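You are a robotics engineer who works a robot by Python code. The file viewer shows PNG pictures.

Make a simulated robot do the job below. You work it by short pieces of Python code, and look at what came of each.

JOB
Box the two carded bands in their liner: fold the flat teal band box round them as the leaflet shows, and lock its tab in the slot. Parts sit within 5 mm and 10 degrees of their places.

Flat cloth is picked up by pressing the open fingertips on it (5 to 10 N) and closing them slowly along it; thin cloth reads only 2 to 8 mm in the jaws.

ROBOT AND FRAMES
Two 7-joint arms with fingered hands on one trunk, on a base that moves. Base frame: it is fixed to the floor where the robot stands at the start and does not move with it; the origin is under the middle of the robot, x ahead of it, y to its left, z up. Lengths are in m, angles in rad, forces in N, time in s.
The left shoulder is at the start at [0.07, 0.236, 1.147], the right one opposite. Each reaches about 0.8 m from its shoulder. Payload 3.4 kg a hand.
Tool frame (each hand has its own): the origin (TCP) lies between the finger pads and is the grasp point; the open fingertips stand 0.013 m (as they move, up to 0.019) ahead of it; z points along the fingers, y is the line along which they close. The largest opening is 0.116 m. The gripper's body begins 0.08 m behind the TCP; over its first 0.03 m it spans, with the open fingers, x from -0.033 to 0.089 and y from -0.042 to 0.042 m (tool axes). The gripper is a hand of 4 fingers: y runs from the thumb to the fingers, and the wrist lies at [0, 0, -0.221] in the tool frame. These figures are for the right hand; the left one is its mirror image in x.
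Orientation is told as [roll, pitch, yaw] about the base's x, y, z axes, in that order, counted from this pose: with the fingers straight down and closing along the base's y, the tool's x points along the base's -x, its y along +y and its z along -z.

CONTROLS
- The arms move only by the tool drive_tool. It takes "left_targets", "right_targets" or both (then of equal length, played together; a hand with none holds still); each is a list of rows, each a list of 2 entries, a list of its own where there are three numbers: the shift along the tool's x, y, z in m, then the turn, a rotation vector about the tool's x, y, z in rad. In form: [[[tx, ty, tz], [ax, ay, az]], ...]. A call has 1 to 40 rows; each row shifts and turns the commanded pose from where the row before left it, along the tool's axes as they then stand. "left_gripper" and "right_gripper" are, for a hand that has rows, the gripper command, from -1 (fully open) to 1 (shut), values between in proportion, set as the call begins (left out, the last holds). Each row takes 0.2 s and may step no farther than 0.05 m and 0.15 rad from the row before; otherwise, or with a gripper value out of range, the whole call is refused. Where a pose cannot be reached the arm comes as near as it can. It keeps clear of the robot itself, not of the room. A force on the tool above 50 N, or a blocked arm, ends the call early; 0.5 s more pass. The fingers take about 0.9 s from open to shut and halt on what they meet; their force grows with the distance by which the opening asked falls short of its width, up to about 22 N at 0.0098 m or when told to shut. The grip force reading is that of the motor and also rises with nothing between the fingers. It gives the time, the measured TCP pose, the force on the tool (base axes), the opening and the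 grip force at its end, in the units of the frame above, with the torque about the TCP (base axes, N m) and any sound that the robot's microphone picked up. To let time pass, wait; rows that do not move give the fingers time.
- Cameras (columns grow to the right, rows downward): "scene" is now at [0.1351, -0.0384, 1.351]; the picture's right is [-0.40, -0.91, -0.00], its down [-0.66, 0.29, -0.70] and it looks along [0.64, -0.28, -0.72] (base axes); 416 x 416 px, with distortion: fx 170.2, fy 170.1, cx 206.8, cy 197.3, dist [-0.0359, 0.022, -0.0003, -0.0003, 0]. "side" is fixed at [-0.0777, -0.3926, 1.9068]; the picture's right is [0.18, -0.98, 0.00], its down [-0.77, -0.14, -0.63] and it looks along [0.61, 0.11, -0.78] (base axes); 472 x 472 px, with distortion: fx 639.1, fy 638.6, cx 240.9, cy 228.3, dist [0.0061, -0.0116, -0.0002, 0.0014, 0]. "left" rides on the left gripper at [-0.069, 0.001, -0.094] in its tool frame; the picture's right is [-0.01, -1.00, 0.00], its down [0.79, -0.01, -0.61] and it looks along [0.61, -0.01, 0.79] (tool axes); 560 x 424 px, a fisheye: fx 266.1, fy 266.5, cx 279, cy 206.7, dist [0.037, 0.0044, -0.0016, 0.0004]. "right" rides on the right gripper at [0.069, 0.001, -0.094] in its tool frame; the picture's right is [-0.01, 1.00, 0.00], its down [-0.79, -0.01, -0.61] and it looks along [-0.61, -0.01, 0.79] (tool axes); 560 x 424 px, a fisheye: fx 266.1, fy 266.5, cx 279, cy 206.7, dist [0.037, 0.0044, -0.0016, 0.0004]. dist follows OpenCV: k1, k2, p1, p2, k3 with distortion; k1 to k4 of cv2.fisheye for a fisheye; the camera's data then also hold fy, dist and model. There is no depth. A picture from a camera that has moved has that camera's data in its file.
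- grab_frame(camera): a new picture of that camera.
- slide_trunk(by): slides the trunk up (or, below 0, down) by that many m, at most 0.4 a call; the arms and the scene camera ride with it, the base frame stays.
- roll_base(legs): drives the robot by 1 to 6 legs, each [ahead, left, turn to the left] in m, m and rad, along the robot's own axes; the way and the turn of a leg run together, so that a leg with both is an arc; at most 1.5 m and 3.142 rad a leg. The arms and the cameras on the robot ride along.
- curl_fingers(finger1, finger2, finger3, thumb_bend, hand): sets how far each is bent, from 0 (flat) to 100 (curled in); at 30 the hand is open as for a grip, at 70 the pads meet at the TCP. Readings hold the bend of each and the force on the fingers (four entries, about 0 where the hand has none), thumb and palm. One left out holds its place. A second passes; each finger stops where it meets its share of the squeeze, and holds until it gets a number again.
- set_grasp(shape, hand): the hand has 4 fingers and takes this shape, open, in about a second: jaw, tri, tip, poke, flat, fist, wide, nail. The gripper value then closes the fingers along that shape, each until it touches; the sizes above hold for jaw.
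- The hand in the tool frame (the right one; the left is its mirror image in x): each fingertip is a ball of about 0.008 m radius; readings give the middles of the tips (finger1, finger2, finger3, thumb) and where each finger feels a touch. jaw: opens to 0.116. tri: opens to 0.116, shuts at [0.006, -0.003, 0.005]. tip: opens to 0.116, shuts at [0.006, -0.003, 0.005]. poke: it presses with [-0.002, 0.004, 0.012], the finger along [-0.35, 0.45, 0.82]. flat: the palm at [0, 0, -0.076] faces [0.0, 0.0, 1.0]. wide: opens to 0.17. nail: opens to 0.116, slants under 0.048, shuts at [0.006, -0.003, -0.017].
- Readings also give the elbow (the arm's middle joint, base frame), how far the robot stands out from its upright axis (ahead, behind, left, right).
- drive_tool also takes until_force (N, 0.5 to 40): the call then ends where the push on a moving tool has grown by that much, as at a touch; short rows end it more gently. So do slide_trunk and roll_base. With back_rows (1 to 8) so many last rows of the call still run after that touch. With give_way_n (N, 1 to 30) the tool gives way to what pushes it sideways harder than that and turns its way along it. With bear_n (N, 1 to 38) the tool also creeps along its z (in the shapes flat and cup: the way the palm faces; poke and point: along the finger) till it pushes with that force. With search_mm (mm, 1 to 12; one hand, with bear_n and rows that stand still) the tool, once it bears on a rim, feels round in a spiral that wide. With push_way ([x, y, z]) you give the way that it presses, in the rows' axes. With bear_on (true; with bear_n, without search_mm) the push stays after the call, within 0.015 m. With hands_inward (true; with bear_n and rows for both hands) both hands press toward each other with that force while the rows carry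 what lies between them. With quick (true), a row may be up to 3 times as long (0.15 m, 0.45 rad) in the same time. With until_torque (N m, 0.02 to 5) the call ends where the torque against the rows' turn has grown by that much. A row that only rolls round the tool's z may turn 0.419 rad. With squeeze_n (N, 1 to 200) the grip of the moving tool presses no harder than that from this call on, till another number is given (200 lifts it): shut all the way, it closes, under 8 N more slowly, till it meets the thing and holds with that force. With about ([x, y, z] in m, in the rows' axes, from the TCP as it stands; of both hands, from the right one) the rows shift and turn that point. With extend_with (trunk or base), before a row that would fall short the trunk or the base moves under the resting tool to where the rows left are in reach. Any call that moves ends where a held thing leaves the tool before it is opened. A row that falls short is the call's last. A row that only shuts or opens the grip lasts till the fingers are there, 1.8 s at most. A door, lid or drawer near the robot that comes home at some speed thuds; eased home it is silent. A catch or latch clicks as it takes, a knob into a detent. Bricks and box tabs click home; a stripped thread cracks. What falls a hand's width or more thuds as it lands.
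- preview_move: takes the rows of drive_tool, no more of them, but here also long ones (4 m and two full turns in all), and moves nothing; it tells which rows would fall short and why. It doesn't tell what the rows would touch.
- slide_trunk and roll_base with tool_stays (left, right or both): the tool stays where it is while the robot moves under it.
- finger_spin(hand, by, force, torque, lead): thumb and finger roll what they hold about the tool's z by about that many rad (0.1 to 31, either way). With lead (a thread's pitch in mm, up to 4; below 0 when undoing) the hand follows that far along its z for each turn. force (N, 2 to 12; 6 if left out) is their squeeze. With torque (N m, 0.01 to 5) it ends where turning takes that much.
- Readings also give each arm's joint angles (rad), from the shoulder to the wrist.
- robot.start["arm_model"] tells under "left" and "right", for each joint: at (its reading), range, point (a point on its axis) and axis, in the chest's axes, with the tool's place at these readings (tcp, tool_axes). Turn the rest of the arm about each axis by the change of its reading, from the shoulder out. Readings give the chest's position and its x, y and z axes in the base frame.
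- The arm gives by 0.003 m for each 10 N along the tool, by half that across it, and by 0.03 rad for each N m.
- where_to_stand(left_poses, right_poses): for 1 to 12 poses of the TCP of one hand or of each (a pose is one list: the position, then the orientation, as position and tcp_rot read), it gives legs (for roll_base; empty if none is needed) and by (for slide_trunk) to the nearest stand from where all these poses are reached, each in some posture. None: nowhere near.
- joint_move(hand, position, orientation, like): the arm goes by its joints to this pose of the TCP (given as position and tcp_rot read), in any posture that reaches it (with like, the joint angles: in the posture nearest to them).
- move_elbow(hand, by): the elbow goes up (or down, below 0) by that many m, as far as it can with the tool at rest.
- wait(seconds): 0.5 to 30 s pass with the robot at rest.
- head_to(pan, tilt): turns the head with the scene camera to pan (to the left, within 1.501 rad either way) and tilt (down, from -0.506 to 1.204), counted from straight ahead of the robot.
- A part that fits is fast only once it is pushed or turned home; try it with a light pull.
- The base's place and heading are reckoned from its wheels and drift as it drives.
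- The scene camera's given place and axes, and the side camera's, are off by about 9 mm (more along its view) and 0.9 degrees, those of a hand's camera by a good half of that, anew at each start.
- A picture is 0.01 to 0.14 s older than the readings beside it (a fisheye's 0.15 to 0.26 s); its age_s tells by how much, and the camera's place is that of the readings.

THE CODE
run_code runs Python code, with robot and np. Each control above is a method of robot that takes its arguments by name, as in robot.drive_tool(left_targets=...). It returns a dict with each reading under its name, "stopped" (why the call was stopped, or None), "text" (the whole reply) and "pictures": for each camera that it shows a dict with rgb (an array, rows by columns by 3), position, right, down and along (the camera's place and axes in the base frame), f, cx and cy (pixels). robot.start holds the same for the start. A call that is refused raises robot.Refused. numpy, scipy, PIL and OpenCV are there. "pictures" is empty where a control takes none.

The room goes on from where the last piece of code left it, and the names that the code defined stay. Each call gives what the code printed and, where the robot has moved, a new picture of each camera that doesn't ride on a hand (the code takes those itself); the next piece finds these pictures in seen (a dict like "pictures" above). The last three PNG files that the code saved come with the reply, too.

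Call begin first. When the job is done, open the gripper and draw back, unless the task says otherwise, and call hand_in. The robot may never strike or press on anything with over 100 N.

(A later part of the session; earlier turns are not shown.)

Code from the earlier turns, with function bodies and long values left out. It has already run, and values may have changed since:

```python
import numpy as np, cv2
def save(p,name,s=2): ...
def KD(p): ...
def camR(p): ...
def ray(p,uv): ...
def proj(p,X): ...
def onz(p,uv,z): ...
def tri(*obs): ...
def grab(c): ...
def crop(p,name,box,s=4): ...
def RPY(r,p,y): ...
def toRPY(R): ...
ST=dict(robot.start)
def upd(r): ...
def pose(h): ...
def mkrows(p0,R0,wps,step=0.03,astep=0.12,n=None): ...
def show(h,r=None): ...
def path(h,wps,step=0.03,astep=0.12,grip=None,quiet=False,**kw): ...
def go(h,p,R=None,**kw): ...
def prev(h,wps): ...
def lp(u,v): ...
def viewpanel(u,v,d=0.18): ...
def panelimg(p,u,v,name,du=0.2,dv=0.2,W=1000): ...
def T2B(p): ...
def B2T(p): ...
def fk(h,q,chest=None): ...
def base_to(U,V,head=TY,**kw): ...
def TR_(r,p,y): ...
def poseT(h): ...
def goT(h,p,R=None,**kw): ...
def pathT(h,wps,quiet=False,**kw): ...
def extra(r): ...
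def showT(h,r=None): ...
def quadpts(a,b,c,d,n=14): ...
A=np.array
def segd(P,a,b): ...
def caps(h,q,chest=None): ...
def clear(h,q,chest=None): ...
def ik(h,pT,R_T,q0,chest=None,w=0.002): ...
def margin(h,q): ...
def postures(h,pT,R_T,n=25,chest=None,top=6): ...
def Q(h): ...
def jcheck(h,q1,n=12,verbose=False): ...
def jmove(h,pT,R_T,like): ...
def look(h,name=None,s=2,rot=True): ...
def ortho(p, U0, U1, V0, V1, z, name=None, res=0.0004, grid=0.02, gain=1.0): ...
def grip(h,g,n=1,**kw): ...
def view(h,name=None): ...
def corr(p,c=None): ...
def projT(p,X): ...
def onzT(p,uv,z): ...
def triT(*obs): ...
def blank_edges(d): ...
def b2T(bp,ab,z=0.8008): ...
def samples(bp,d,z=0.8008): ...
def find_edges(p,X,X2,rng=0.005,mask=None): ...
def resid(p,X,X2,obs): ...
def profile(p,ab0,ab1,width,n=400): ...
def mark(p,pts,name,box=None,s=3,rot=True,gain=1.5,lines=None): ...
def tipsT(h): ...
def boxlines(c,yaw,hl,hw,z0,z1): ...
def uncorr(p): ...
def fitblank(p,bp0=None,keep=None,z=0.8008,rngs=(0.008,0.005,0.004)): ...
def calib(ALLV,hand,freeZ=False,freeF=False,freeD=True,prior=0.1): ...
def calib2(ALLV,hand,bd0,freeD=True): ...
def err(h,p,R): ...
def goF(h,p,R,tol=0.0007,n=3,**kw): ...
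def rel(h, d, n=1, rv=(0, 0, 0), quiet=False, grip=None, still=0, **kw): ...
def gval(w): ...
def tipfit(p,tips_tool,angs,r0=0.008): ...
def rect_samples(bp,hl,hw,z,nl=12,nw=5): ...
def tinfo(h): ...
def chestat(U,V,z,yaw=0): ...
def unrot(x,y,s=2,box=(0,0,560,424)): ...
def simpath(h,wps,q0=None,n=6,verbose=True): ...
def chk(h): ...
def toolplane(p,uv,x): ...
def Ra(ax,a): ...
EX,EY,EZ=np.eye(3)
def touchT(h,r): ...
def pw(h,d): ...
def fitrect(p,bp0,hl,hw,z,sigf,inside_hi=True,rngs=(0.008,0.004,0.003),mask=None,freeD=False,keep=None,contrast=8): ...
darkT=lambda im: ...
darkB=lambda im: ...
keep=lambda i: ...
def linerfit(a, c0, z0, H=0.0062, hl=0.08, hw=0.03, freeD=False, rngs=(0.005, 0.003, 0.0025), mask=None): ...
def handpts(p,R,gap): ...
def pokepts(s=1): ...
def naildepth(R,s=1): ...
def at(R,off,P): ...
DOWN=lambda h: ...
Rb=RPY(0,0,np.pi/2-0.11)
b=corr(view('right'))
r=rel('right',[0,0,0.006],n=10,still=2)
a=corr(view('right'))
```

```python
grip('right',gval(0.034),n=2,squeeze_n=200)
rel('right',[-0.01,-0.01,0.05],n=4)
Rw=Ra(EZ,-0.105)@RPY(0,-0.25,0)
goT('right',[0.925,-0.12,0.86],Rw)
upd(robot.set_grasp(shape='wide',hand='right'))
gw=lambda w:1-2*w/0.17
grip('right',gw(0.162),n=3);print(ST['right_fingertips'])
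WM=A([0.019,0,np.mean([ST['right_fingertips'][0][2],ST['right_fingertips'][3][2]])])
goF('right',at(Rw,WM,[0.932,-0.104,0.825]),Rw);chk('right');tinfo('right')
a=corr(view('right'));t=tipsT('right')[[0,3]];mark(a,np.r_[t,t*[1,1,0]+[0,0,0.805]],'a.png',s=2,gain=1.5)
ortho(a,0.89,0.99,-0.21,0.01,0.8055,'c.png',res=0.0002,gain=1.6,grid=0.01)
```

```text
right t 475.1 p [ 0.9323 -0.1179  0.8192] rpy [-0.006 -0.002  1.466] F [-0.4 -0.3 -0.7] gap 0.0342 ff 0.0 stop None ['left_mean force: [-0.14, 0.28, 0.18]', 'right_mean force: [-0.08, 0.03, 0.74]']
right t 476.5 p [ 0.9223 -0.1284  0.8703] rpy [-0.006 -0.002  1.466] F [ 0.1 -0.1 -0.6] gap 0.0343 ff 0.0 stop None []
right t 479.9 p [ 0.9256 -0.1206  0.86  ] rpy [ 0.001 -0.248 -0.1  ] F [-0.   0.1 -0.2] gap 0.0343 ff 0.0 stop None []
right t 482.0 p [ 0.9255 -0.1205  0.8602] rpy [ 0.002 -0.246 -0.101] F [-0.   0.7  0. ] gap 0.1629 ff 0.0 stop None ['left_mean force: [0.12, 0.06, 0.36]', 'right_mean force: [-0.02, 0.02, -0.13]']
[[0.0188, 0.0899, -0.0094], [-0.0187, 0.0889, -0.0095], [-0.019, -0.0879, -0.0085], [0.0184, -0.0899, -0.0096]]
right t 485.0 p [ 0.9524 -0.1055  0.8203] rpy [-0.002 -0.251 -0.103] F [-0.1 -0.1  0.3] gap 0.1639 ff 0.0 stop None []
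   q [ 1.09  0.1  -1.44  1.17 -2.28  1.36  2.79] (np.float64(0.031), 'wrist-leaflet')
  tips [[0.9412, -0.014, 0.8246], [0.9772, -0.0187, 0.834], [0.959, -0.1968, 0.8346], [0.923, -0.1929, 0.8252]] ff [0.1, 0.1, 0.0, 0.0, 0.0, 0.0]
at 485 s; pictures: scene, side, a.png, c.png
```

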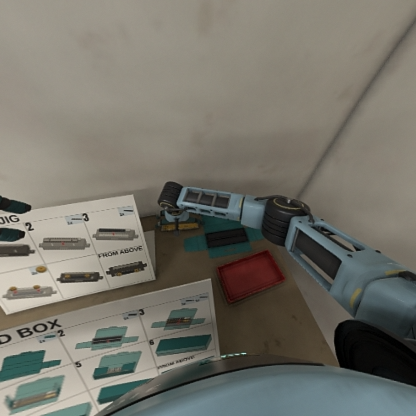

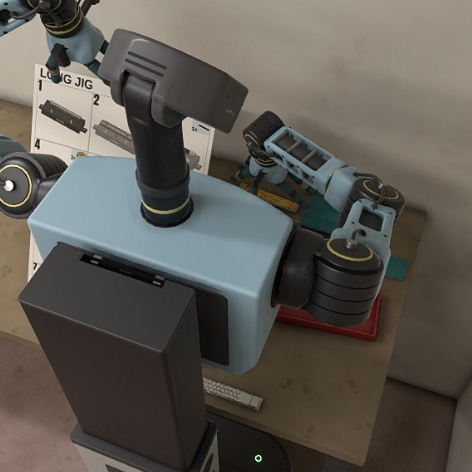

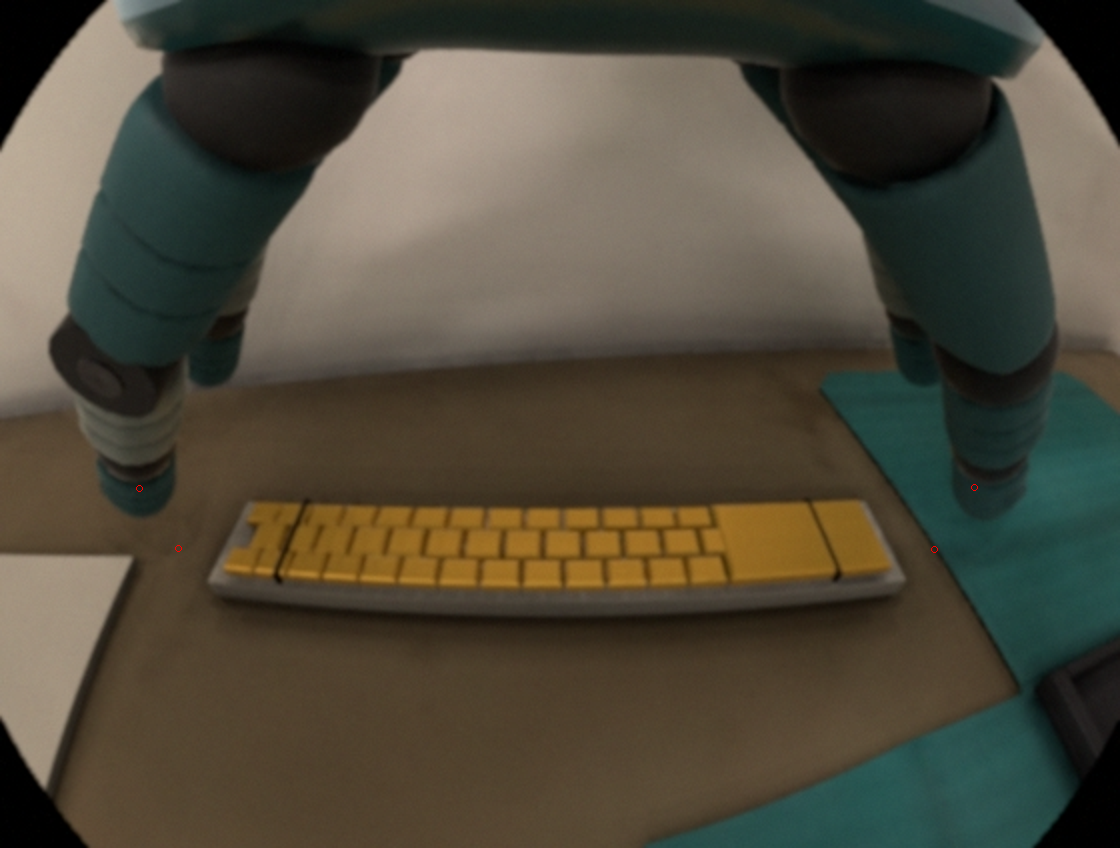

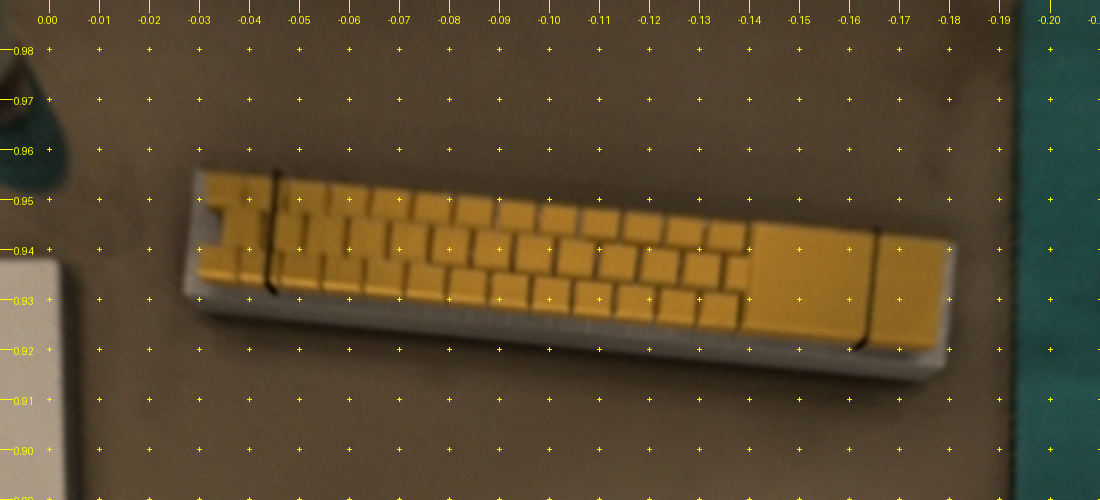

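```python
grip('right',gw(0.158),n=2)
rel('right',[0.0035,-0.0005,-0.005],n=2,rv=[0,0,0.013])
r=rel('right',[0,0,-0.014],n=12,until_force=2);tinfo('right');print(touchT('right',r))
r=rel('right',[0,0,0],n=4,bear_n=3,push_way=DOWN('right'));tinfo('right');print(touchT('right',r))
r=grip('right',1,n=6,squeeze_n=6,bear_n=3,push_way=DOWN('right'));tinfo('right');print(touchT('right',r))
r=rel('right',[0,0,0.008],n=8,still=2);tinfo('right');print(touchT('right',r))
a=corr(view('right'));mark(a,tipsT('right'),'a.png',s=2,gain=1.5)
```

```text
right t 486.5 p [ 0.9525 -0.1054  0.8205] rpy [-0.002 -0.251 -0.101] F [ 0.2  0.5 -0.4] gap 0.161 ff 0.0 stop None ['left_mean force: [0.04, 0.0, -0.06]', 'right_mean force: [0.19, -0.1, -0.24]']
right t 487.5 p [ 0.9558 -0.1081  0.8176] rpy [-0.004 -0.251 -0.092] F [ 0.8 -0.1 -0.3] gap 0.1611 ff 0.0 stop None []
right t 490.2 p [ 0.9556 -0.1073  0.8044] rpy [-0.004 -0.251 -0.092] F [1.1 0.9 1. ] gap 0.161 ff 0.0 stop None ['right_touch: [-, -, -, [0.0205, -0.0912, -0.0012]]']
  tips [[0.9428, -0.0169, 0.8081], [0.9805, -0.0223, 0.8167], [0.9641, -0.1964, 0.8166], [0.9275, -0.1932, 0.8076]] ff [0.2, 0.1, 0.0, 0.0, 0.8, 0.0]
[None, None, None, [0.927, -0.1962, 0.8008]]
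right t 491.7 p [ 0.9543 -0.1058  0.8039] rpy [-0.002 -0.249 -0.092] F [-0.9  0.8  4.4] gap 0.1565 ff 1.5 stop None ['left_mean force: [0.15, -0.1, 0.04]', 'right_mean force: [0.07, 0.7, 2.93]', 'right_touch: [[0.0199, 0.0862, -0.001], -, -, [0.0194, -0.0869, -0.0014]]']
  tips [[0.9427, -0.0182, 0.8053], [0.9787, -0.0254, 0.8138], [0.963, -0.1906, 0.8144], [0.9274, -0.1891, 0.8062]] ff [2.1, 0.0, 0.0, 0.1, 1.8, 0.1]
[[0.9428, -0.0182, 0.7998], None, None, [0.9272, -0.1906, 0.8006]]
right t 493.0 p [ 0.9543 -0.1071  0.8067] rpy [-0.003 -0.248 -0.093] F [-1.  -1.   4.5] gap 0.1398 ff 5.3 stop None ['left_mean force: [-0.19, 0.02, 0.17]', 'right_mean force: [-0.21, 0.35, 5.66]', 'right_touch: [[0.0197, 0.0763, -0.0034], -, -, [0.0191, -0.0758, -0.0027]]']
  tips [[0.9424, -0.0251, 0.8059], [0.9792, -0.0422, 0.8083], [0.9656, -0.1793, 0.8117], [0.9279, -0.186, 0.808]] ff [6.5, 0.1, 0.0, 0.0, 6.4, 0.0]
[[0.9416, -0.0293, 0.8049], None, None, [0.9281, -0.1808, 0.8048]]
right t 495.1 p [ 0.9549 -0.1055  0.8122] rpy [-0.007 -0.25  -0.092] F [-1.2  0.4  0.3] gap 0.137 ff 4.9 stop None ['left_mean force: [-0.12, -0.32, 0.03]', 'right_mean force: [-0.15, 0.04, 0.5]', 'right_touch: [[0.019, 0.0717, -0.0012], -, -, [0.0189, -0.075, -0.0005]]']
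  tips [[0.9432, -0.0268, 0.8101], [0.9798, -0.0406, 0.8135], [0.9662, -0.1776, 0.8175], [0.9297, -0.1827, 0.8124]] ff [4.0, 0.0, 0.0, 0.0, 4.0, 0.1]
[[0.943, -0.0324, 0.8082], None, None, [0.9295, -0.1784, 0.8085]]
at 496 s; pictures: scene, side, a.png
```

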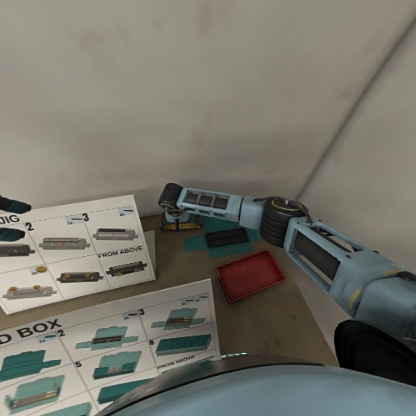

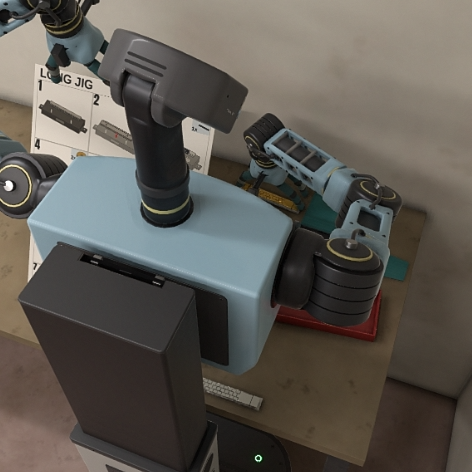

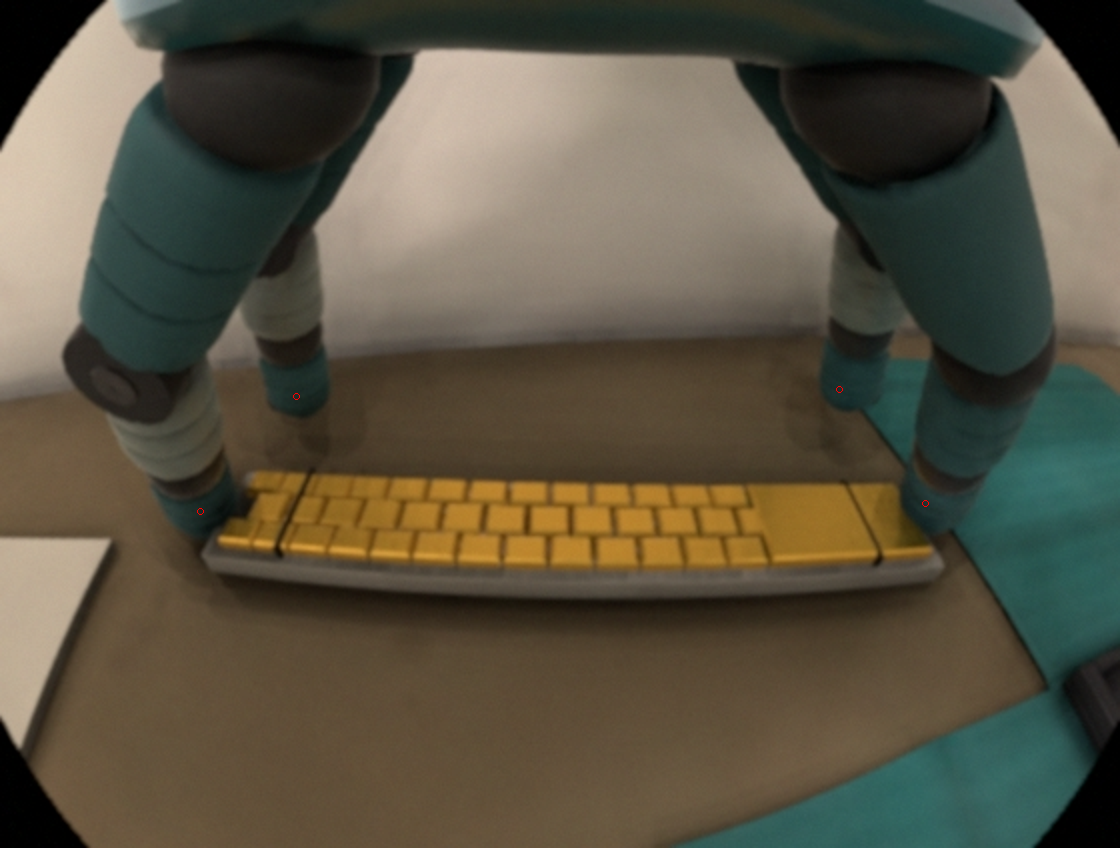

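```python
grip('right',gw(0.160),n=3,squeeze_n=200)
rel('right',[-0.01,-0.01,0.05],n=4)
goT('right',[0.90,-0.24,0.90],RPY(0,0,0))
upd(robot.set_grasp(shape='jaw',hand='right'))
F2=A([-0.019,0,0.005])
Rf=Ra(EZ,-0.09)@Ra(EX,np.radians(77))@RPY(0,0,-np.pi/2)
wl=[([0.88,-0.24,0.92],RPY(0,0,2.0)),([0.88,-0.24,0.92],RPY(0,0,4.0)),([0.88,-0.24,0.92],RPY(0,0,4.7)),([0.91,-0.16,0.90],Rf),(at(Rf,F2,[0.936,-0.108,0.806]),Rf),(at(Rf,F2,[0.839,-0.28,0.816]),Rf)]
q=simpath('right',wl)
```

```text
right t 497.0 p [ 0.9552 -0.1055  0.8119] rpy [-0.003 -0.25  -0.094] F [-0.1  0.7  0.5] gap 0.1616 ff 0.0 stop None ['left_mean force: [0.02, -0.07, 0.0]', 'right_mean force: [-0.33, -0.35, 0.38]']
right t 498.4 p [ 0.9449 -0.1181  0.8623] rpy [-0.001 -0.25  -0.094] F [ 0.1 -1.  -0.4] gap 0.1616 ff 0.0 stop None []
right t 499.9 p [ 0.8989 -0.2394  0.8988] rpy [0.002 0.    0.004] F [ 1.1  0.3 -0.8] gap 0.1616 ff 0.0 stop None []
[ 0.88 -0.24  0.92] 0.0 [ 1.25  0.65 -1.39  1.74 -1.82  1.59  0.64] 0.41 (np.float64(0.074), 'wrist-wall') worst (np.float64(0.06), 'wrist-wall')
[ 0.88 -0.24  0.92] 0.0 [ 1.34  0.66 -1.5   1.74 -1.76  1.53 -1.34] 0.48 (np.float64(0.074), 'wrist-wall') worst (np.float64(0.052), 'cam-wall')
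[ 0.88 -0.24  0.92] 0.0 [ 1.37  0.66 -1.53  1.74 -1.74  1.51 -2.04] 0.5 (np.float64(0.074), 'wrist-wall') worst (np.float64(0.052), 'cam-wall')
[ 0.91 -0.16  0.9 ] 0.0093 [ 0.28  0.24 -0.18  1.42 -1.56  1.35 -2.98] 0.02 (np.float64(0.081), 'neck-wall') worst (np.float64(0.052), 'cam-wall')
[ 0.9359 -0.1086  0.8256] 0.0495 [ 0.37  0.21 -0.42  1.24 -1.57  1.12 -2.98] 0.02 (np.float64(0.042), 'neck-table') worst (np.float64(0.042), 'neck-table')
[ 0.8389 -0.2806  0.8356] 0.0565 [-0.01  0.31  0.12  1.59 -1.57  1.58 -2.98] 0.02 (np.float64(0.058), 'neck-table') worst (np.float64(0.042), 'neck-table')
at 501 s; pictures: scene, side
```

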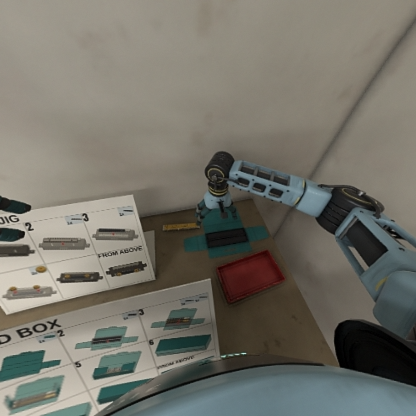

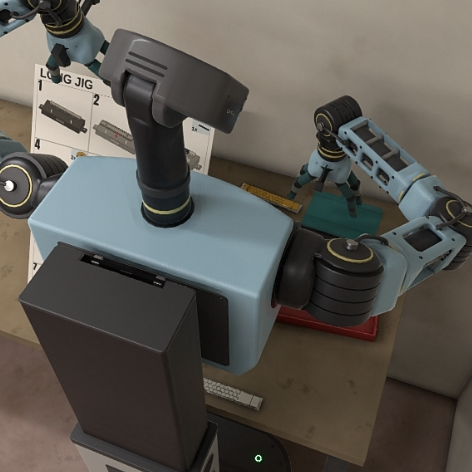

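```python
print(Q('right'))
o1=postures('right',at(Rf,F2,[0.936,-0.108,0.806]),Rf,n=30,top=10);print()
o2=postures('right',at(Rf,F2,[0.839,-0.28,0.816]),Rf,n=30,top=10)
```

```text
[ 1.121  0.585 -1.265  1.641 -1.939  1.635  2.56 ]
0.51 [ 0.99  0.41 -1.75  0.87  0.06  0.9   2.49] (np.float64(0.005), 'neck-table') elbow [ 0.7  -0.43  1.06]
0.48 [ 1.13  0.36 -2.09  0.87  0.44  0.93  2.33] (np.float64(0.005), 'neck-table') elbow [ 0.72 -0.42  1.09]
0.48 [ 0.47  0.08 -0.26  0.87  1.6  -1.27 -0.2 ] (np.float64(0.004), 'wrist-table') elbow [ 0.63 -0.36  0.98]
0.39 [ 1.17  0.34 -2.18  0.87  0.54  0.94  2.3 ] (np.float64(0.005), 'neck-table') elbow [ 0.72 -0.42  1.09]
0.26 [ 0.75  0.38 -1.19  0.87 -0.57  0.95  2.74] (np.float64(0.005), 'wrist-table') elbow [ 0.67 -0.43  1.02]
0.26 [ 1.22  0.3  -2.31  0.88 -2.45 -0.97 -0.9 ] (np.float64(0.005), 'neck-table') elbow [ 0.73 -0.41  1.1 ]
0.2 [ 1.24  0.28 -2.37  0.87  0.76  0.99  2.22] (np.float64(0.005), 'neck-table') elbow [ 0.73 -0.41  1.1 ]
0.16 [ 1.13  0.36 -2.09  0.88 -2.7  -0.93 -0.81] (np.float64(0.005), 'neck-table') elbow [ 0.72 -0.42  1.09]
0.15 [ 1.25  0.27 -2.42  0.88 -2.33 -1.   -0.93] (np.float64(0.005), 'neck-table') elbow [ 0.73 -0.4   1.11]
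0.1 [ 0.82  0.41 -1.37  0.88  2.77 -0.92 -0.48] (np.float64(0.005), 'neck-table') elbow [ 0.68 -0.43  1.04]

0.58 [ 1.08  0.98 -1.99  1.34  0.17  1.02  2.26] (np.float64(0.015), 'neck-table') elbow [ 0.63 -0.56  1.12]
0.57 [ 0.79  1.01 -1.55  1.34 -0.12  1.02  2.43] (np.float64(0.015), 'neck-table') elbow [ 0.61 -0.57  1.09]
0.53 [ 0.05  0.46 -0.06  1.34  1.83 -1.48 -0.17] (np.float64(0.013), 'wrist-table') elbow [ 0.53 -0.47  0.97]
0.39 [ 0.48  0.97 -1.1   1.34 -0.42  1.06  2.61] (np.float64(0.015), 'neck-table') elbow [ 0.58 -0.56  1.06]
0.39 [ 0.48  0.97 -1.09  1.34 -0.43  1.06  2.61] (np.float64(0.015), 'neck-table') elbow [ 0.58 -0.56  1.06]
0.26 [ 1.28  0.9  -2.31  1.34  0.41  1.06  2.12] (np.float64(0.015), 'neck-table') elbow [ 0.66 -0.55  1.14]
0.18 [ 0.18  0.79 -0.56  1.34 -0.84  1.2   2.82] (np.float64(0.014), 'wrist-table') elbow [ 0.55 -0.54  1.02]
0.07 [ 1.38  0.83 -2.5   1.34 -2.57 -1.1  -1.11] (np.float64(0.015), 'neck-table') elbow [ 0.67 -0.54  1.15]
0.04 [ 1.34 -0.17  2.42  1.34  2.03  1.97  1.8 ] (np.float64(0.015), 'neck-table') elbow [ 0.74 -0.32  1.13]
0.02 [ 1.19  0.94 -2.17  1.34 -2.84 -1.04 -0.96] (np.float64(0.015), 'neck-table') elbow [ 0.65 -0.56  1.13]
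at 501 s; pictures: none, as the robot has not moved
```

```python
goT('right',[0.86,-0.26,0.95],RPY(0,0,0),grip=gval(0.034))
P1=A([0.87,-0.19,0.93]);q1,e=ik('right',P1,Rf,A([1.1,0.7,-1.8,1.2,0.1,1.0,2.4]));print(q1,e,jcheck('right',q1,verbose=True))
```

```text
right t 502.1 p [ 0.8613 -0.2608  0.951 ] rpy [ 0.004  0.001 -0.003] F [0.1 0.9 0.1] gap 0.0426 ff 5.4 stop None []
0.0 [ 0.86 -0.26  0.95] (np.float64(0.095), 'wrist-wall')
0.09 [ 0.83 -0.24  0.94] (np.float64(0.091), 'wrist-wall')
0.18 [ 0.81 -0.23  0.93] (np.float64(0.089), 'wrist-wall')
0.27 [ 0.78 -0.21  0.93] (np.float64(0.089), 'wrist-wall')
0.36 [ 0.77 -0.19  0.93] (np.float64(0.091), 'wrist-wall')
0.45 [ 0.76 -0.18  0.94] (np.float64(0.094), 'wrist-wall')
0.55 [ 0.76 -0.17  0.94] (np.float64(0.099), 'wrist-wall')
0.64 [ 0.77 -0.16  0.95] (np.float64(0.105), 'wrist-wall')
0.73 [ 0.79 -0.16  0.95] (np.float64(0.108), 'fore-wall')
0.82 [ 0.81 -0.16  0.95] (np.float64(0.107), 'wrist-wall')
0.91 [ 0.84 -0.17  0.94] (np.float64(0.108), 'wrist-wall')
1.0 [ 0.87 -0.19  0.93] (np.float64(0.11), 'neck-table')
[ 1.2419  0.9789 -1.8747  1.6419  0.0472  0.7249  2.5547] 2.3123557141176258e-05 (np.float64(0.089), 'wrist-wall')
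at 502 s; pictures: scene, side
```

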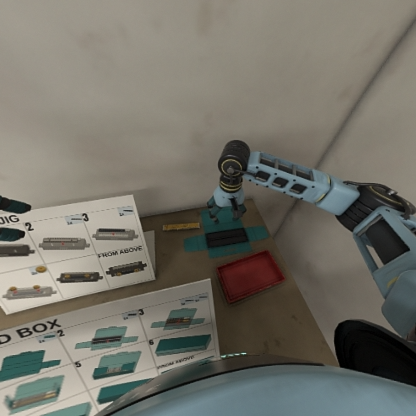

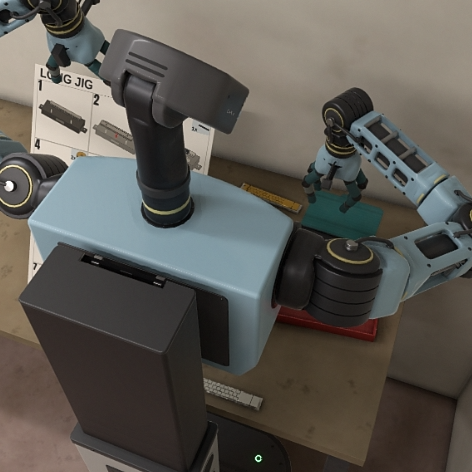

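```python
jmove('right',P1,Rf,q1)
grip('right',gval(0.032),n=2,squeeze_n=200)
goT('right',at(Rf,F2,[0.934,-0.108,0.86]),Rf);chk('right')
goF('right',at(Rf,F2,[0.9355,-0.108,0.828]),Rf,step=0.008,until_force=3);chk('right');tinfo('right')
a=corr(view('right'));t=tipsT('right')[[1,2]];mark(a,np.r_[t,t*[1,1,0]+[0,0,0.805]],'a.png',s=2,gain=1.5,rot=False)
ortho(a,0.89,0.99,-0.21,0.01,0.8055,'c.png',res=0.0002,gain=1.6,grid=0.01)
```

```text
right t 504.6 p [ 0.8687 -0.1912  0.9306] rpy [-0.019  1.344 -1.674] F [ 0.8 -0.4  0.6] gap 0.0342 ff 0.2 stop None []
[ 1.227  0.984 -1.854  1.646  0.023  0.726  2.573]
right t 506.2 p [ 0.8688 -0.1907  0.9306] rpy [-0.014  1.346 -1.671] F [ 0.1  0.2 -0.8] gap 0.0309 ff 0.0 stop None ['left_mean force: [-0.07, 0.01, -0.12]', 'right_mean force: [0.17, -0.22, 0.14]']
right t 507.8 p [ 0.9354 -0.1097  0.8801] rpy [ 0.008  1.341 -1.654] F [0.7 0.4 0.3] gap 0.031 ff 0.0 stop None []
   q [ 1.13  0.55 -1.8   1.17  0.07  0.76  2.56] (np.float64(0.048), 'wrist-wall')
right t 511.3 p [ 0.9365 -0.1093  0.8474] rpy [-0.038  1.34  -1.688] F [-0.2 -0.3 -0.3] gap 0.031 ff 0.0 stop None []
   q [ 1.06  0.47 -1.79  1.    0.08  0.84  2.52] (np.float64(0.029), 'neck-table')
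  tips [[0.9617, -0.1025, 0.8643], [0.9603, -0.1105, 0.8278], [0.9125, -0.1066, 0.8277], [0.9134, -0.0981, 0.8645]] ff [0.1, 0.0, 0.0, 0.1, 0.2, 0.0]
at 512 s; pictures: scene, side, a.png, c.png
```

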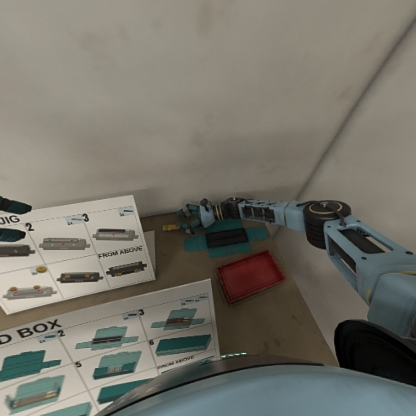

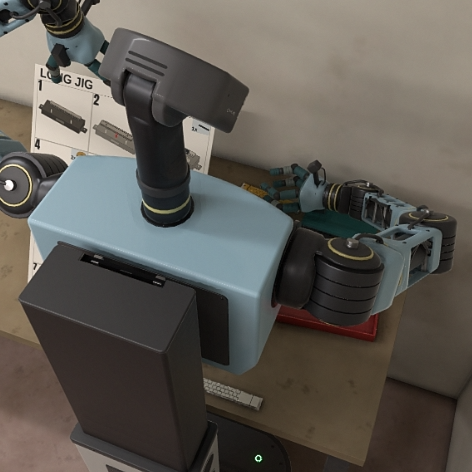

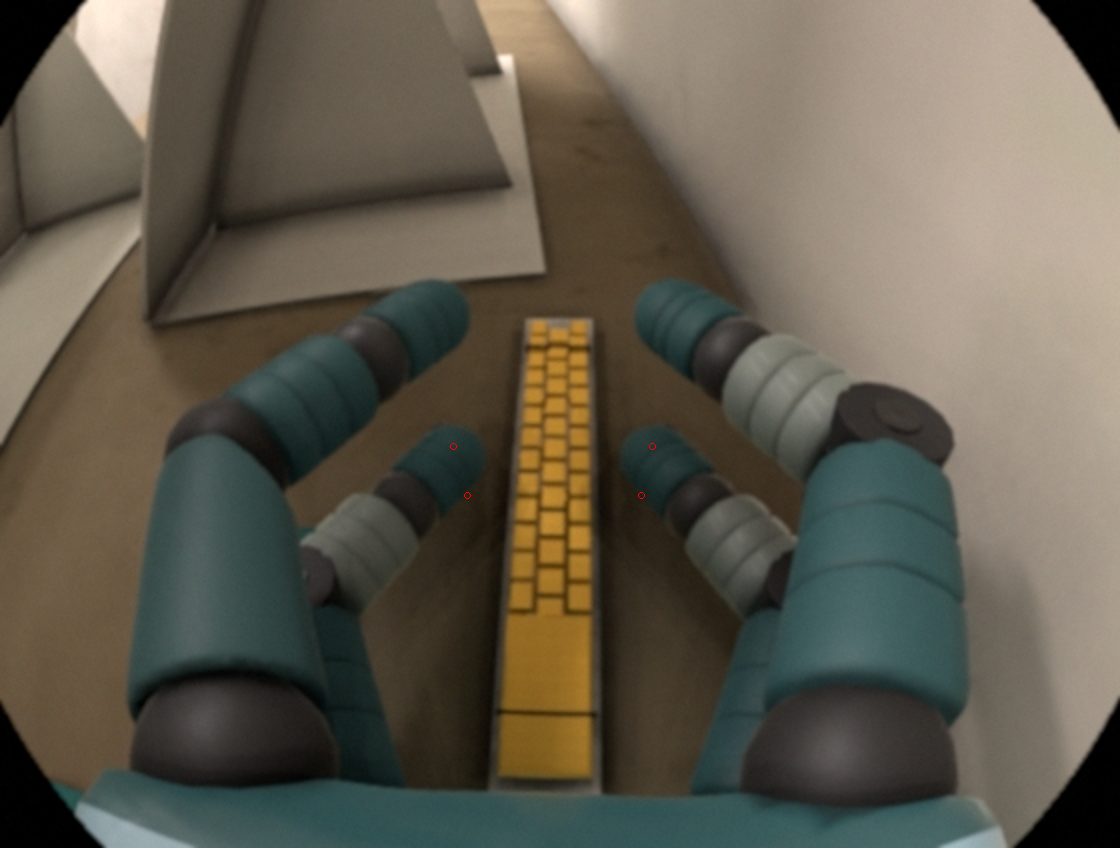

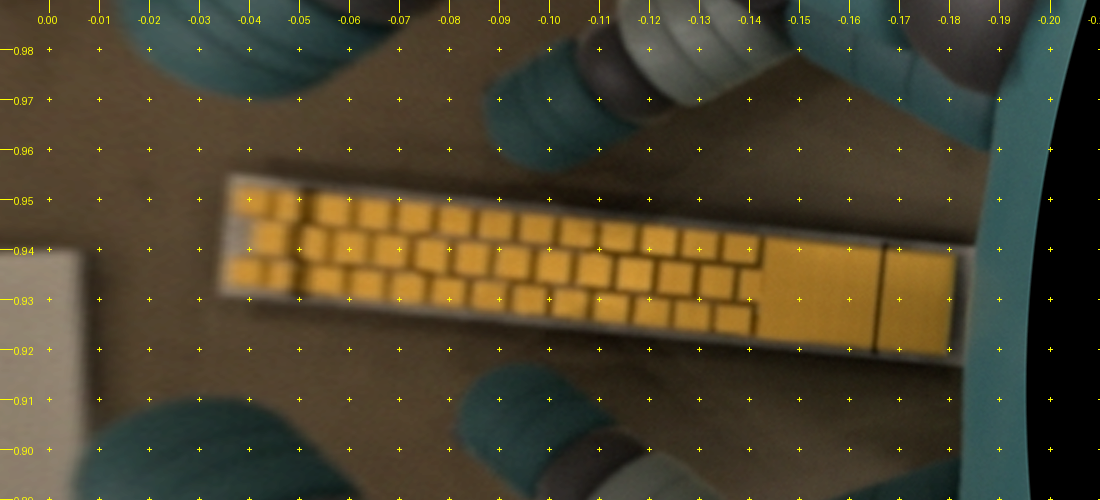

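```python
rel('right',[0,-0.002,-0.014],n=5,until_force=2)
r=rel('right',[0,0,-0.009],n=9,until_force=2);tinfo('right');print(touchT('right',r))
r=rel('right',[0,0,0],n=5,bear_n=4,push_way=DOWN('right'));tinfo('right');print(touchT('right',r),ST['right_torque'])
```

```text
right t 513.2 p [ 0.9337 -0.1108  0.832 ] rpy [-0.037  1.341 -1.688] F [ 0.4  0.1 -0.7] gap 0.031 ff 0.0 stop None []
right t 515.5 p [ 0.9362 -0.1119  0.8253] rpy [-0.033  1.34  -1.685] F [0.6 0.6 2.3] gap 0.031 ff 0.1 stop stopped in row 9 (right hand): the force on the tool changed by as much as was asked; the commanded pose now lies on the row's line, as far along as the tool got ['right_touch: [-, [-0.0248, 0.0241, 0.0057], [-0.0263, -0.0245, 0.0077], -]', "stopped in row 9 (right hand): the force on the tool changed by as much as was asked; the commanded pose now lies on the row's line, as far along as the tool got"]
  tips [[0.9613, -0.1052, 0.8423], [0.96, -0.1132, 0.8057], [0.9122, -0.1092, 0.8056], [0.913, -0.1007, 0.8424]] ff [0.0, 0.8, 0.4, 0.1, 0.0, 0.1]
[None, [0.96, -0.114, 0.7997], [0.9117, -0.1084, 0.7981], None]
right t 517.1 p [ 0.9352 -0.1122  0.8253] rpy [-0.03   1.342 -1.684] F [0.3 0.1 3. ] gap 0.0321 ff 0.1 stop None ['left_mean force: [0.04, -0.13, 0.14]', 'right_mean force: [-0.18, -0.13, 2.61]', 'right_touch: [-, [-0.0251, 0.0251, 0.0081], [-0.0246, -0.0243, 0.0062], -]']
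  tips [[0.9604, -0.1056, 0.8423], [0.9587, -0.1144, 0.8049], [0.9112, -0.1094, 0.8056], [0.9121, -0.1009, 0.8424]] ff [0.0, 2.3, 1.1, 0.0, 0.0, 0.1]
[None, [0.9602, -0.1121, 0.7988], [0.9109, -0.1097, 0.8001], None] [0.01, -0.02, 0.03]
at 517 s; pictures: scene, side
```

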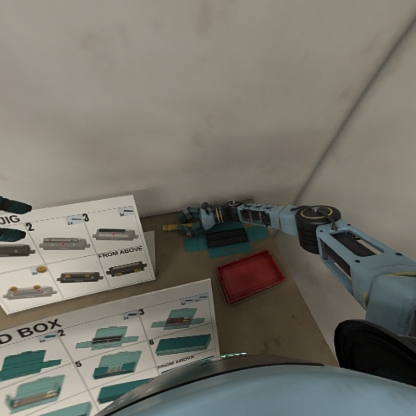

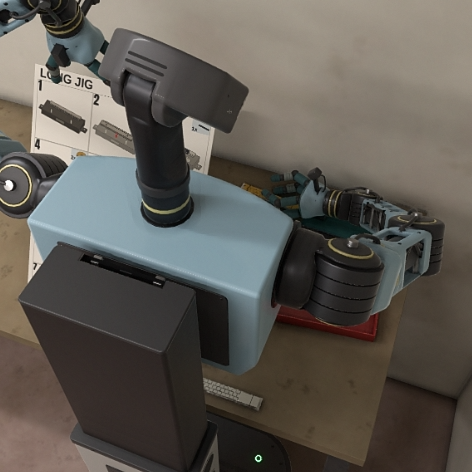

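```python
r=grip('right',1,n=6,squeeze_n=5,bear_n=3,push_way=DOWN('right'));tinfo('right');print(touchT('right',r))
r=rel('right',[0,0,0.012],n=6,still=2);tinfo('right');print(touchT('right',r))
a=corr(view('right'));mark(a,tipsT('right'),'a.png',s=2,gain=1.5,rot=False)
```

```text
right t 519.5 p [ 0.9375 -0.112   0.8263] rpy [-0.029  1.34  -1.683] F [0.1 0.3 3.4] gap 0.005 ff 5.1 stop None ['left_mean force: [0.2, -0.01, -0.03]', 'right_mean force: [0.47, 0.05, 2.93]', 'right_touch: [-, [-0.0215, 0.0142, 0.0062], [-0.02, -0.0121, 0.0048], -]']
  tips [[0.9445, -0.104, 0.8447], [0.9568, -0.1131, 0.8069], [0.9211, -0.1105, 0.8074], [0.9337, -0.1036, 0.8441]] ff [0.0, 6.0, 5.1, 0.0, 0.0, 0.0]
[None, [0.9516, -0.112, 0.8039], [0.9253, -0.1108, 0.8058], None]
right t 521.2 p [ 0.9362 -0.112   0.8371] rpy [-0.033  1.341 -1.687] F [ 0.6  0.1 -0.1] gap 0.0049 ff 4.7 stop None ['left_mean force: [-0.23, -0.04, -0.37]', 'right_mean force: [-0.53, 0.13, -0.34]', 'right_touch: [-, [-0.02, 0.0132, 0.0049], [-0.0194, -0.0108, 0.0053], -]']
  tips [[0.9432, -0.104, 0.8555], [0.9554, -0.1131, 0.8177], [0.9198, -0.1105, 0.8182], [0.9324, -0.1037, 0.8549]] ff [0.0, 4.6, 4.4, 0.1, 0.0, 0.0]
[None, [0.9492, -0.1129, 0.8164], [0.9253, -0.1103, 0.8171], None]
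at 522 s; pictures: scene, side, a.png
```

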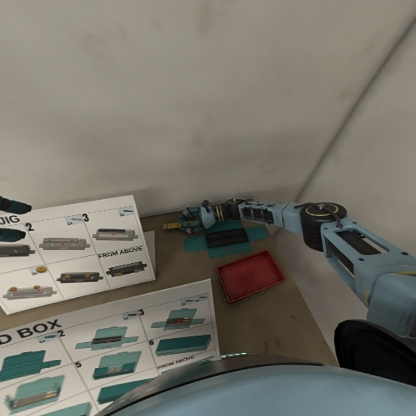

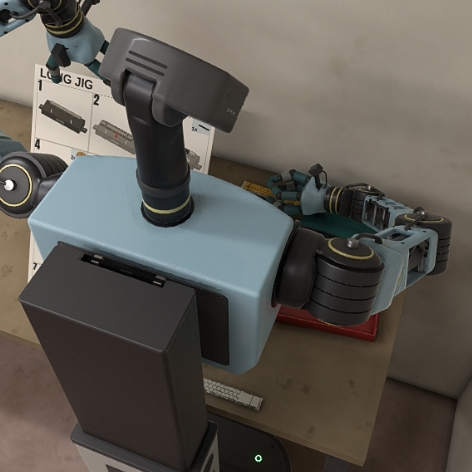

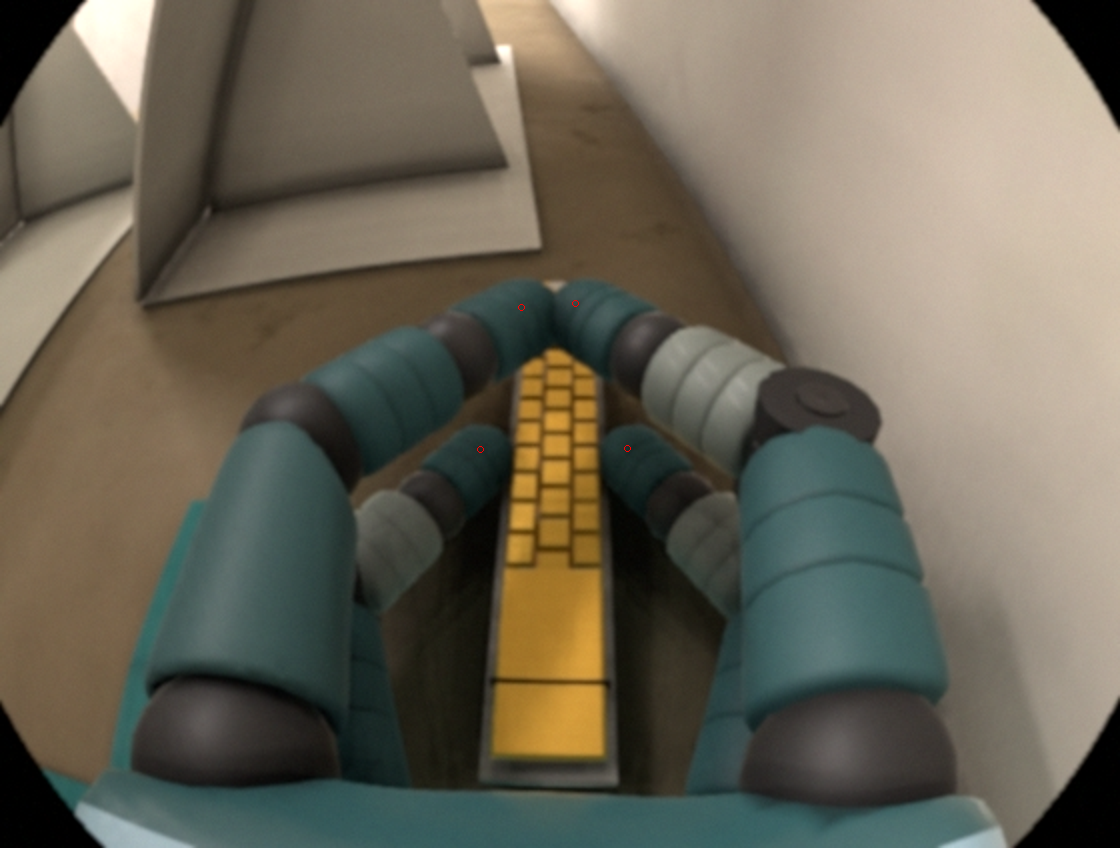

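```python
Rf2=Ra(EZ,-0.012)@Ra(EX,np.radians(77))@RPY(0,0,-np.pi/2)
Rnow=poseT('right')[1]
r=pathT('right',[(at(Rnow,F2,[0.935,-0.115,0.829]),Rnow),(at(Rf2,F2,[0.838,-0.279,0.829]),Rf2),(at(Rf2,F2,[0.838,-0.279,0.8195]),Rf2)],step=0.02);tinfo('right');print(touchT('right',r));chk('right')
a=corr(view('right'));t=tipsT('right')[[1,2]];zb=t[:,2].mean()-0.0012
mark(a,t,'a.png',s=2,gain=1.5,rot=False,lines=boxlines((0.8551,-0.2772),np.pi/2-0.013,0.080,0.030,0.8012,0.8074)[1:])
ortho(a,0.80,0.90,-0.38,-0.17,zb,'b.png',res=0.0002,gain=1.6,grid=0.01)
ortho(a,0.80,0.90,-0.38,-0.17,0.8074,'c.png',res=0.0002,gain=2.2,grid=0.01);print(zb)
```

```text
right t 524.6 p [ 0.8379 -0.2797  0.8401] rpy [-0.     1.344 -1.59 ] F [ 0.9  0.5 -0.1] gap 0.0 ff 4.7 stop None []
  tips [[0.8459, -0.2707, 0.8578], [0.8445, -0.2805, 0.8211], [0.8319, -0.2802, 0.8203], [0.8329, -0.2703, 0.8572]] ff [0.0, 0.0, 0.0, 0.1, 0.0, 0.0]
None
   q [ 1.    0.98 -1.82  1.31  0.    1.07  2.37] (np.float64(0.022), 'neck-table')
0.819494690863268
at 525 s; pictures: scene, side, a.png, b.png, c.png
```

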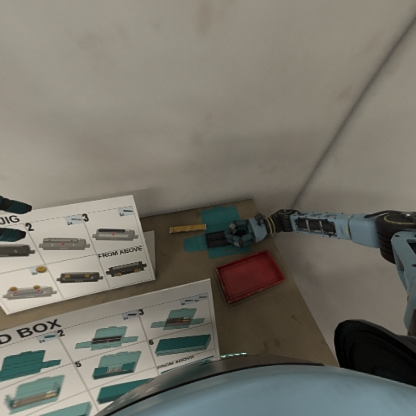

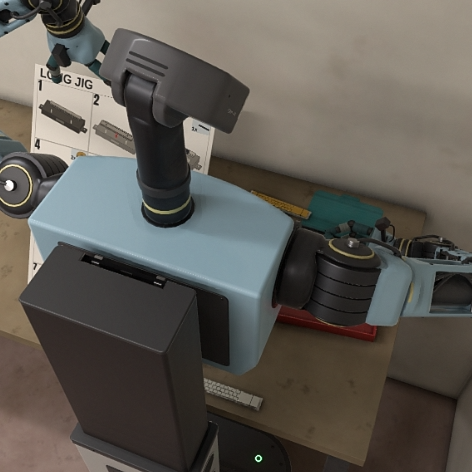

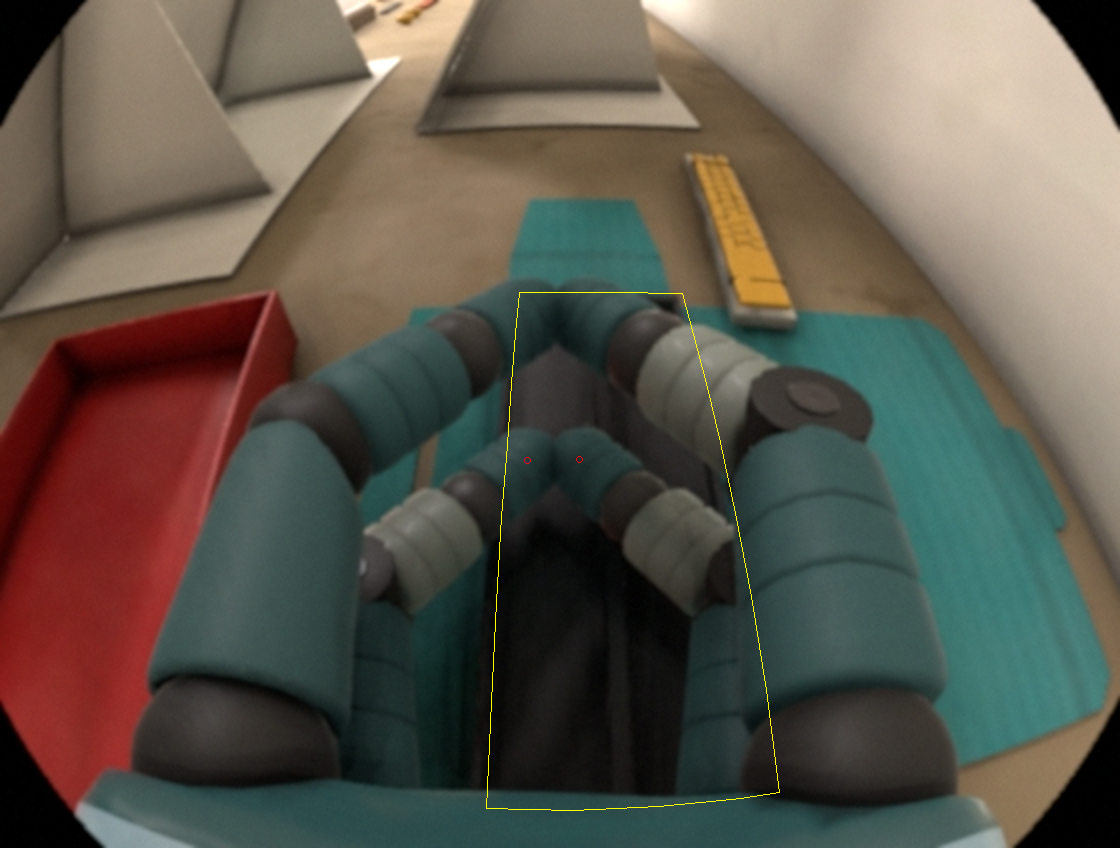

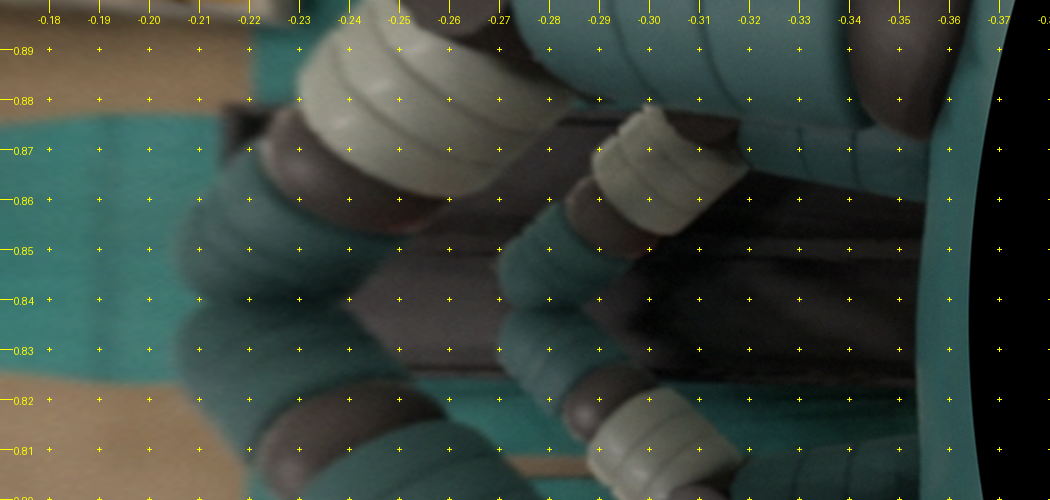

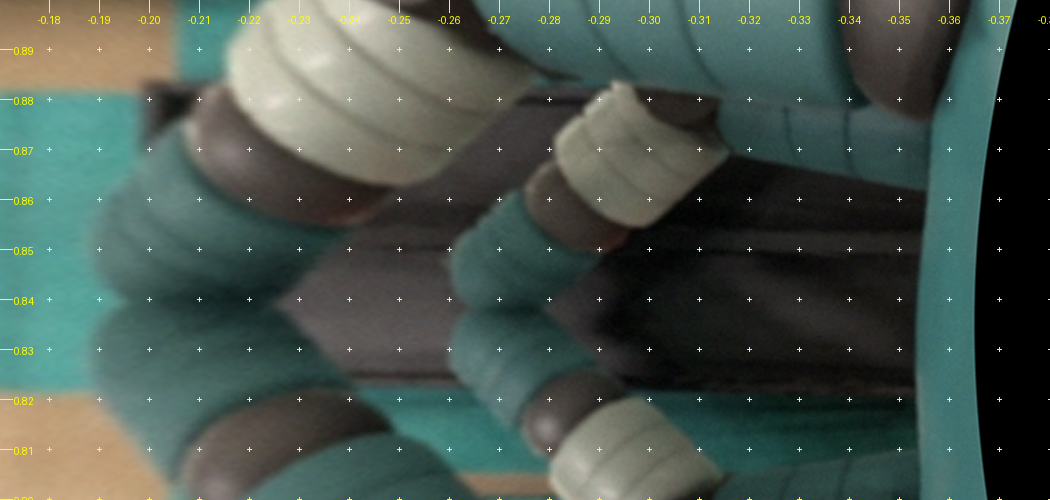

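```python
goT('right',[0.86,-0.22,0.93],Rf,grip=gval(0.04),squeeze_n=200)
P2=A([0.88,-0.22,0.94]);R2=RPY(0,0,np.pi/2-0.1);q2,e=ik('right',P2,R2,A([1.3,0.6,-1.55,1.6,-1.75,1.5,1.1]));print(q2,e,jcheck('right',q2,verbose=True))
```

```text
right t 526.5 p [ 0.8591 -0.2225  0.9281] rpy [-0.004  1.347 -1.663] F [ 0.6  0.2 -0.3] gap 0.0388 ff 0.0 stop None []
0.0 [ 0.86 -0.22  0.93] (np.float64(0.109), 'neck-table')
0.09 [ 0.84 -0.2   0.94] (np.float64(0.114), 'wrist-wall')
0.18 [ 0.82 -0.19  0.94] (np.float64(0.108), 'wrist-wall')
0.27 [ 0.8  -0.18  0.94] (np.float64(0.104), 'fore-wall')
0.36 [ 0.79 -0.18  0.93] (np.float64(0.098), 'wrist-wall')
0.45 [ 0.79 -0.18  0.93] (np.float64(0.088), 'wrist-wall')
0.55 [ 0.79 -0.19  0.92] (np.float64(0.08), 'wrist-wall')
0.64 [ 0.8  -0.19  0.92] (np.float64(0.075), 'wrist-wall')
0.73 [ 0.81 -0.2   0.91] (np.float64(0.071), 'wrist-wall')
0.82 [ 0.83 -0.21  0.92] (np.float64(0.07), 'wrist-wall')
0.91 [ 0.85 -0.21  0.93] (np.float64(0.07), 'wrist-wall')
1.0 [ 0.88 -0.22  0.94] (np.float64(0.073), 'wrist-wall')
[ 1.3829  0.6045 -1.4938  1.7231 -1.7268  1.5627  1.2225] 4.860856081308044e-06 (np.float64(0.07), 'wrist-wall')
at 527 s; pictures: scene, side
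```

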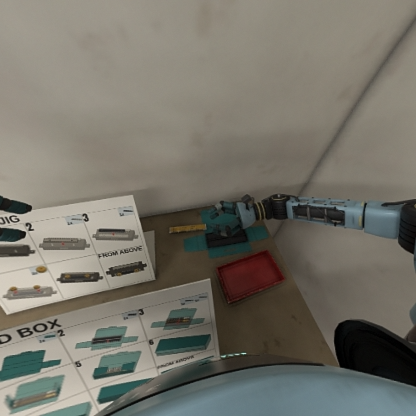

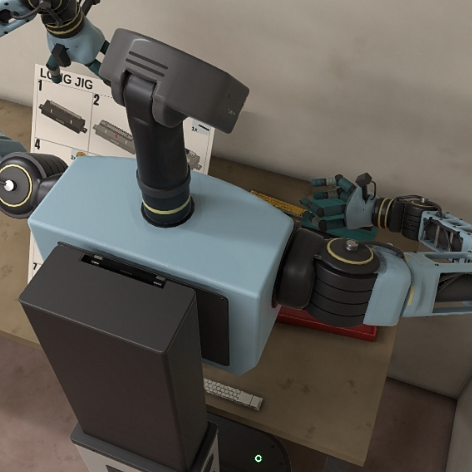

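```python
jmove('right',P2,R2,q2)
goT('right',[0.915,-0.19,0.865],R2,grip=-1)
a=corr(view('right'));mark(a,None,'a.png',s=2,gain=1.5);print(fitblank(a))
ortho(a,0.87,0.98,-0.24,-0.02,0.8065,'b.png',res=0.0002,gain=1.6,grid=0.01)
```

```text
right t 528.7 p [ 0.879  -0.22    0.9391] rpy [ 0.003 -0.003  1.472] F [ 0.2  0.  -0.3] gap 0.0392 ff 0.0 stop None []
[ 1.384  0.602 -1.485  1.731 -1.724  1.573  1.232]
right t 529.9 p [ 0.9156 -0.1869  0.8664] rpy [-0.001  0.002  1.474] F [-0.2  0.3 -0.6] gap 0.1162 ff 0.0 stop None []
(array([ 0.85  , -0.2777, -0.0113]), 37, 0.0002)
at 530 s; pictures: scene, side, a.png, b.png
```

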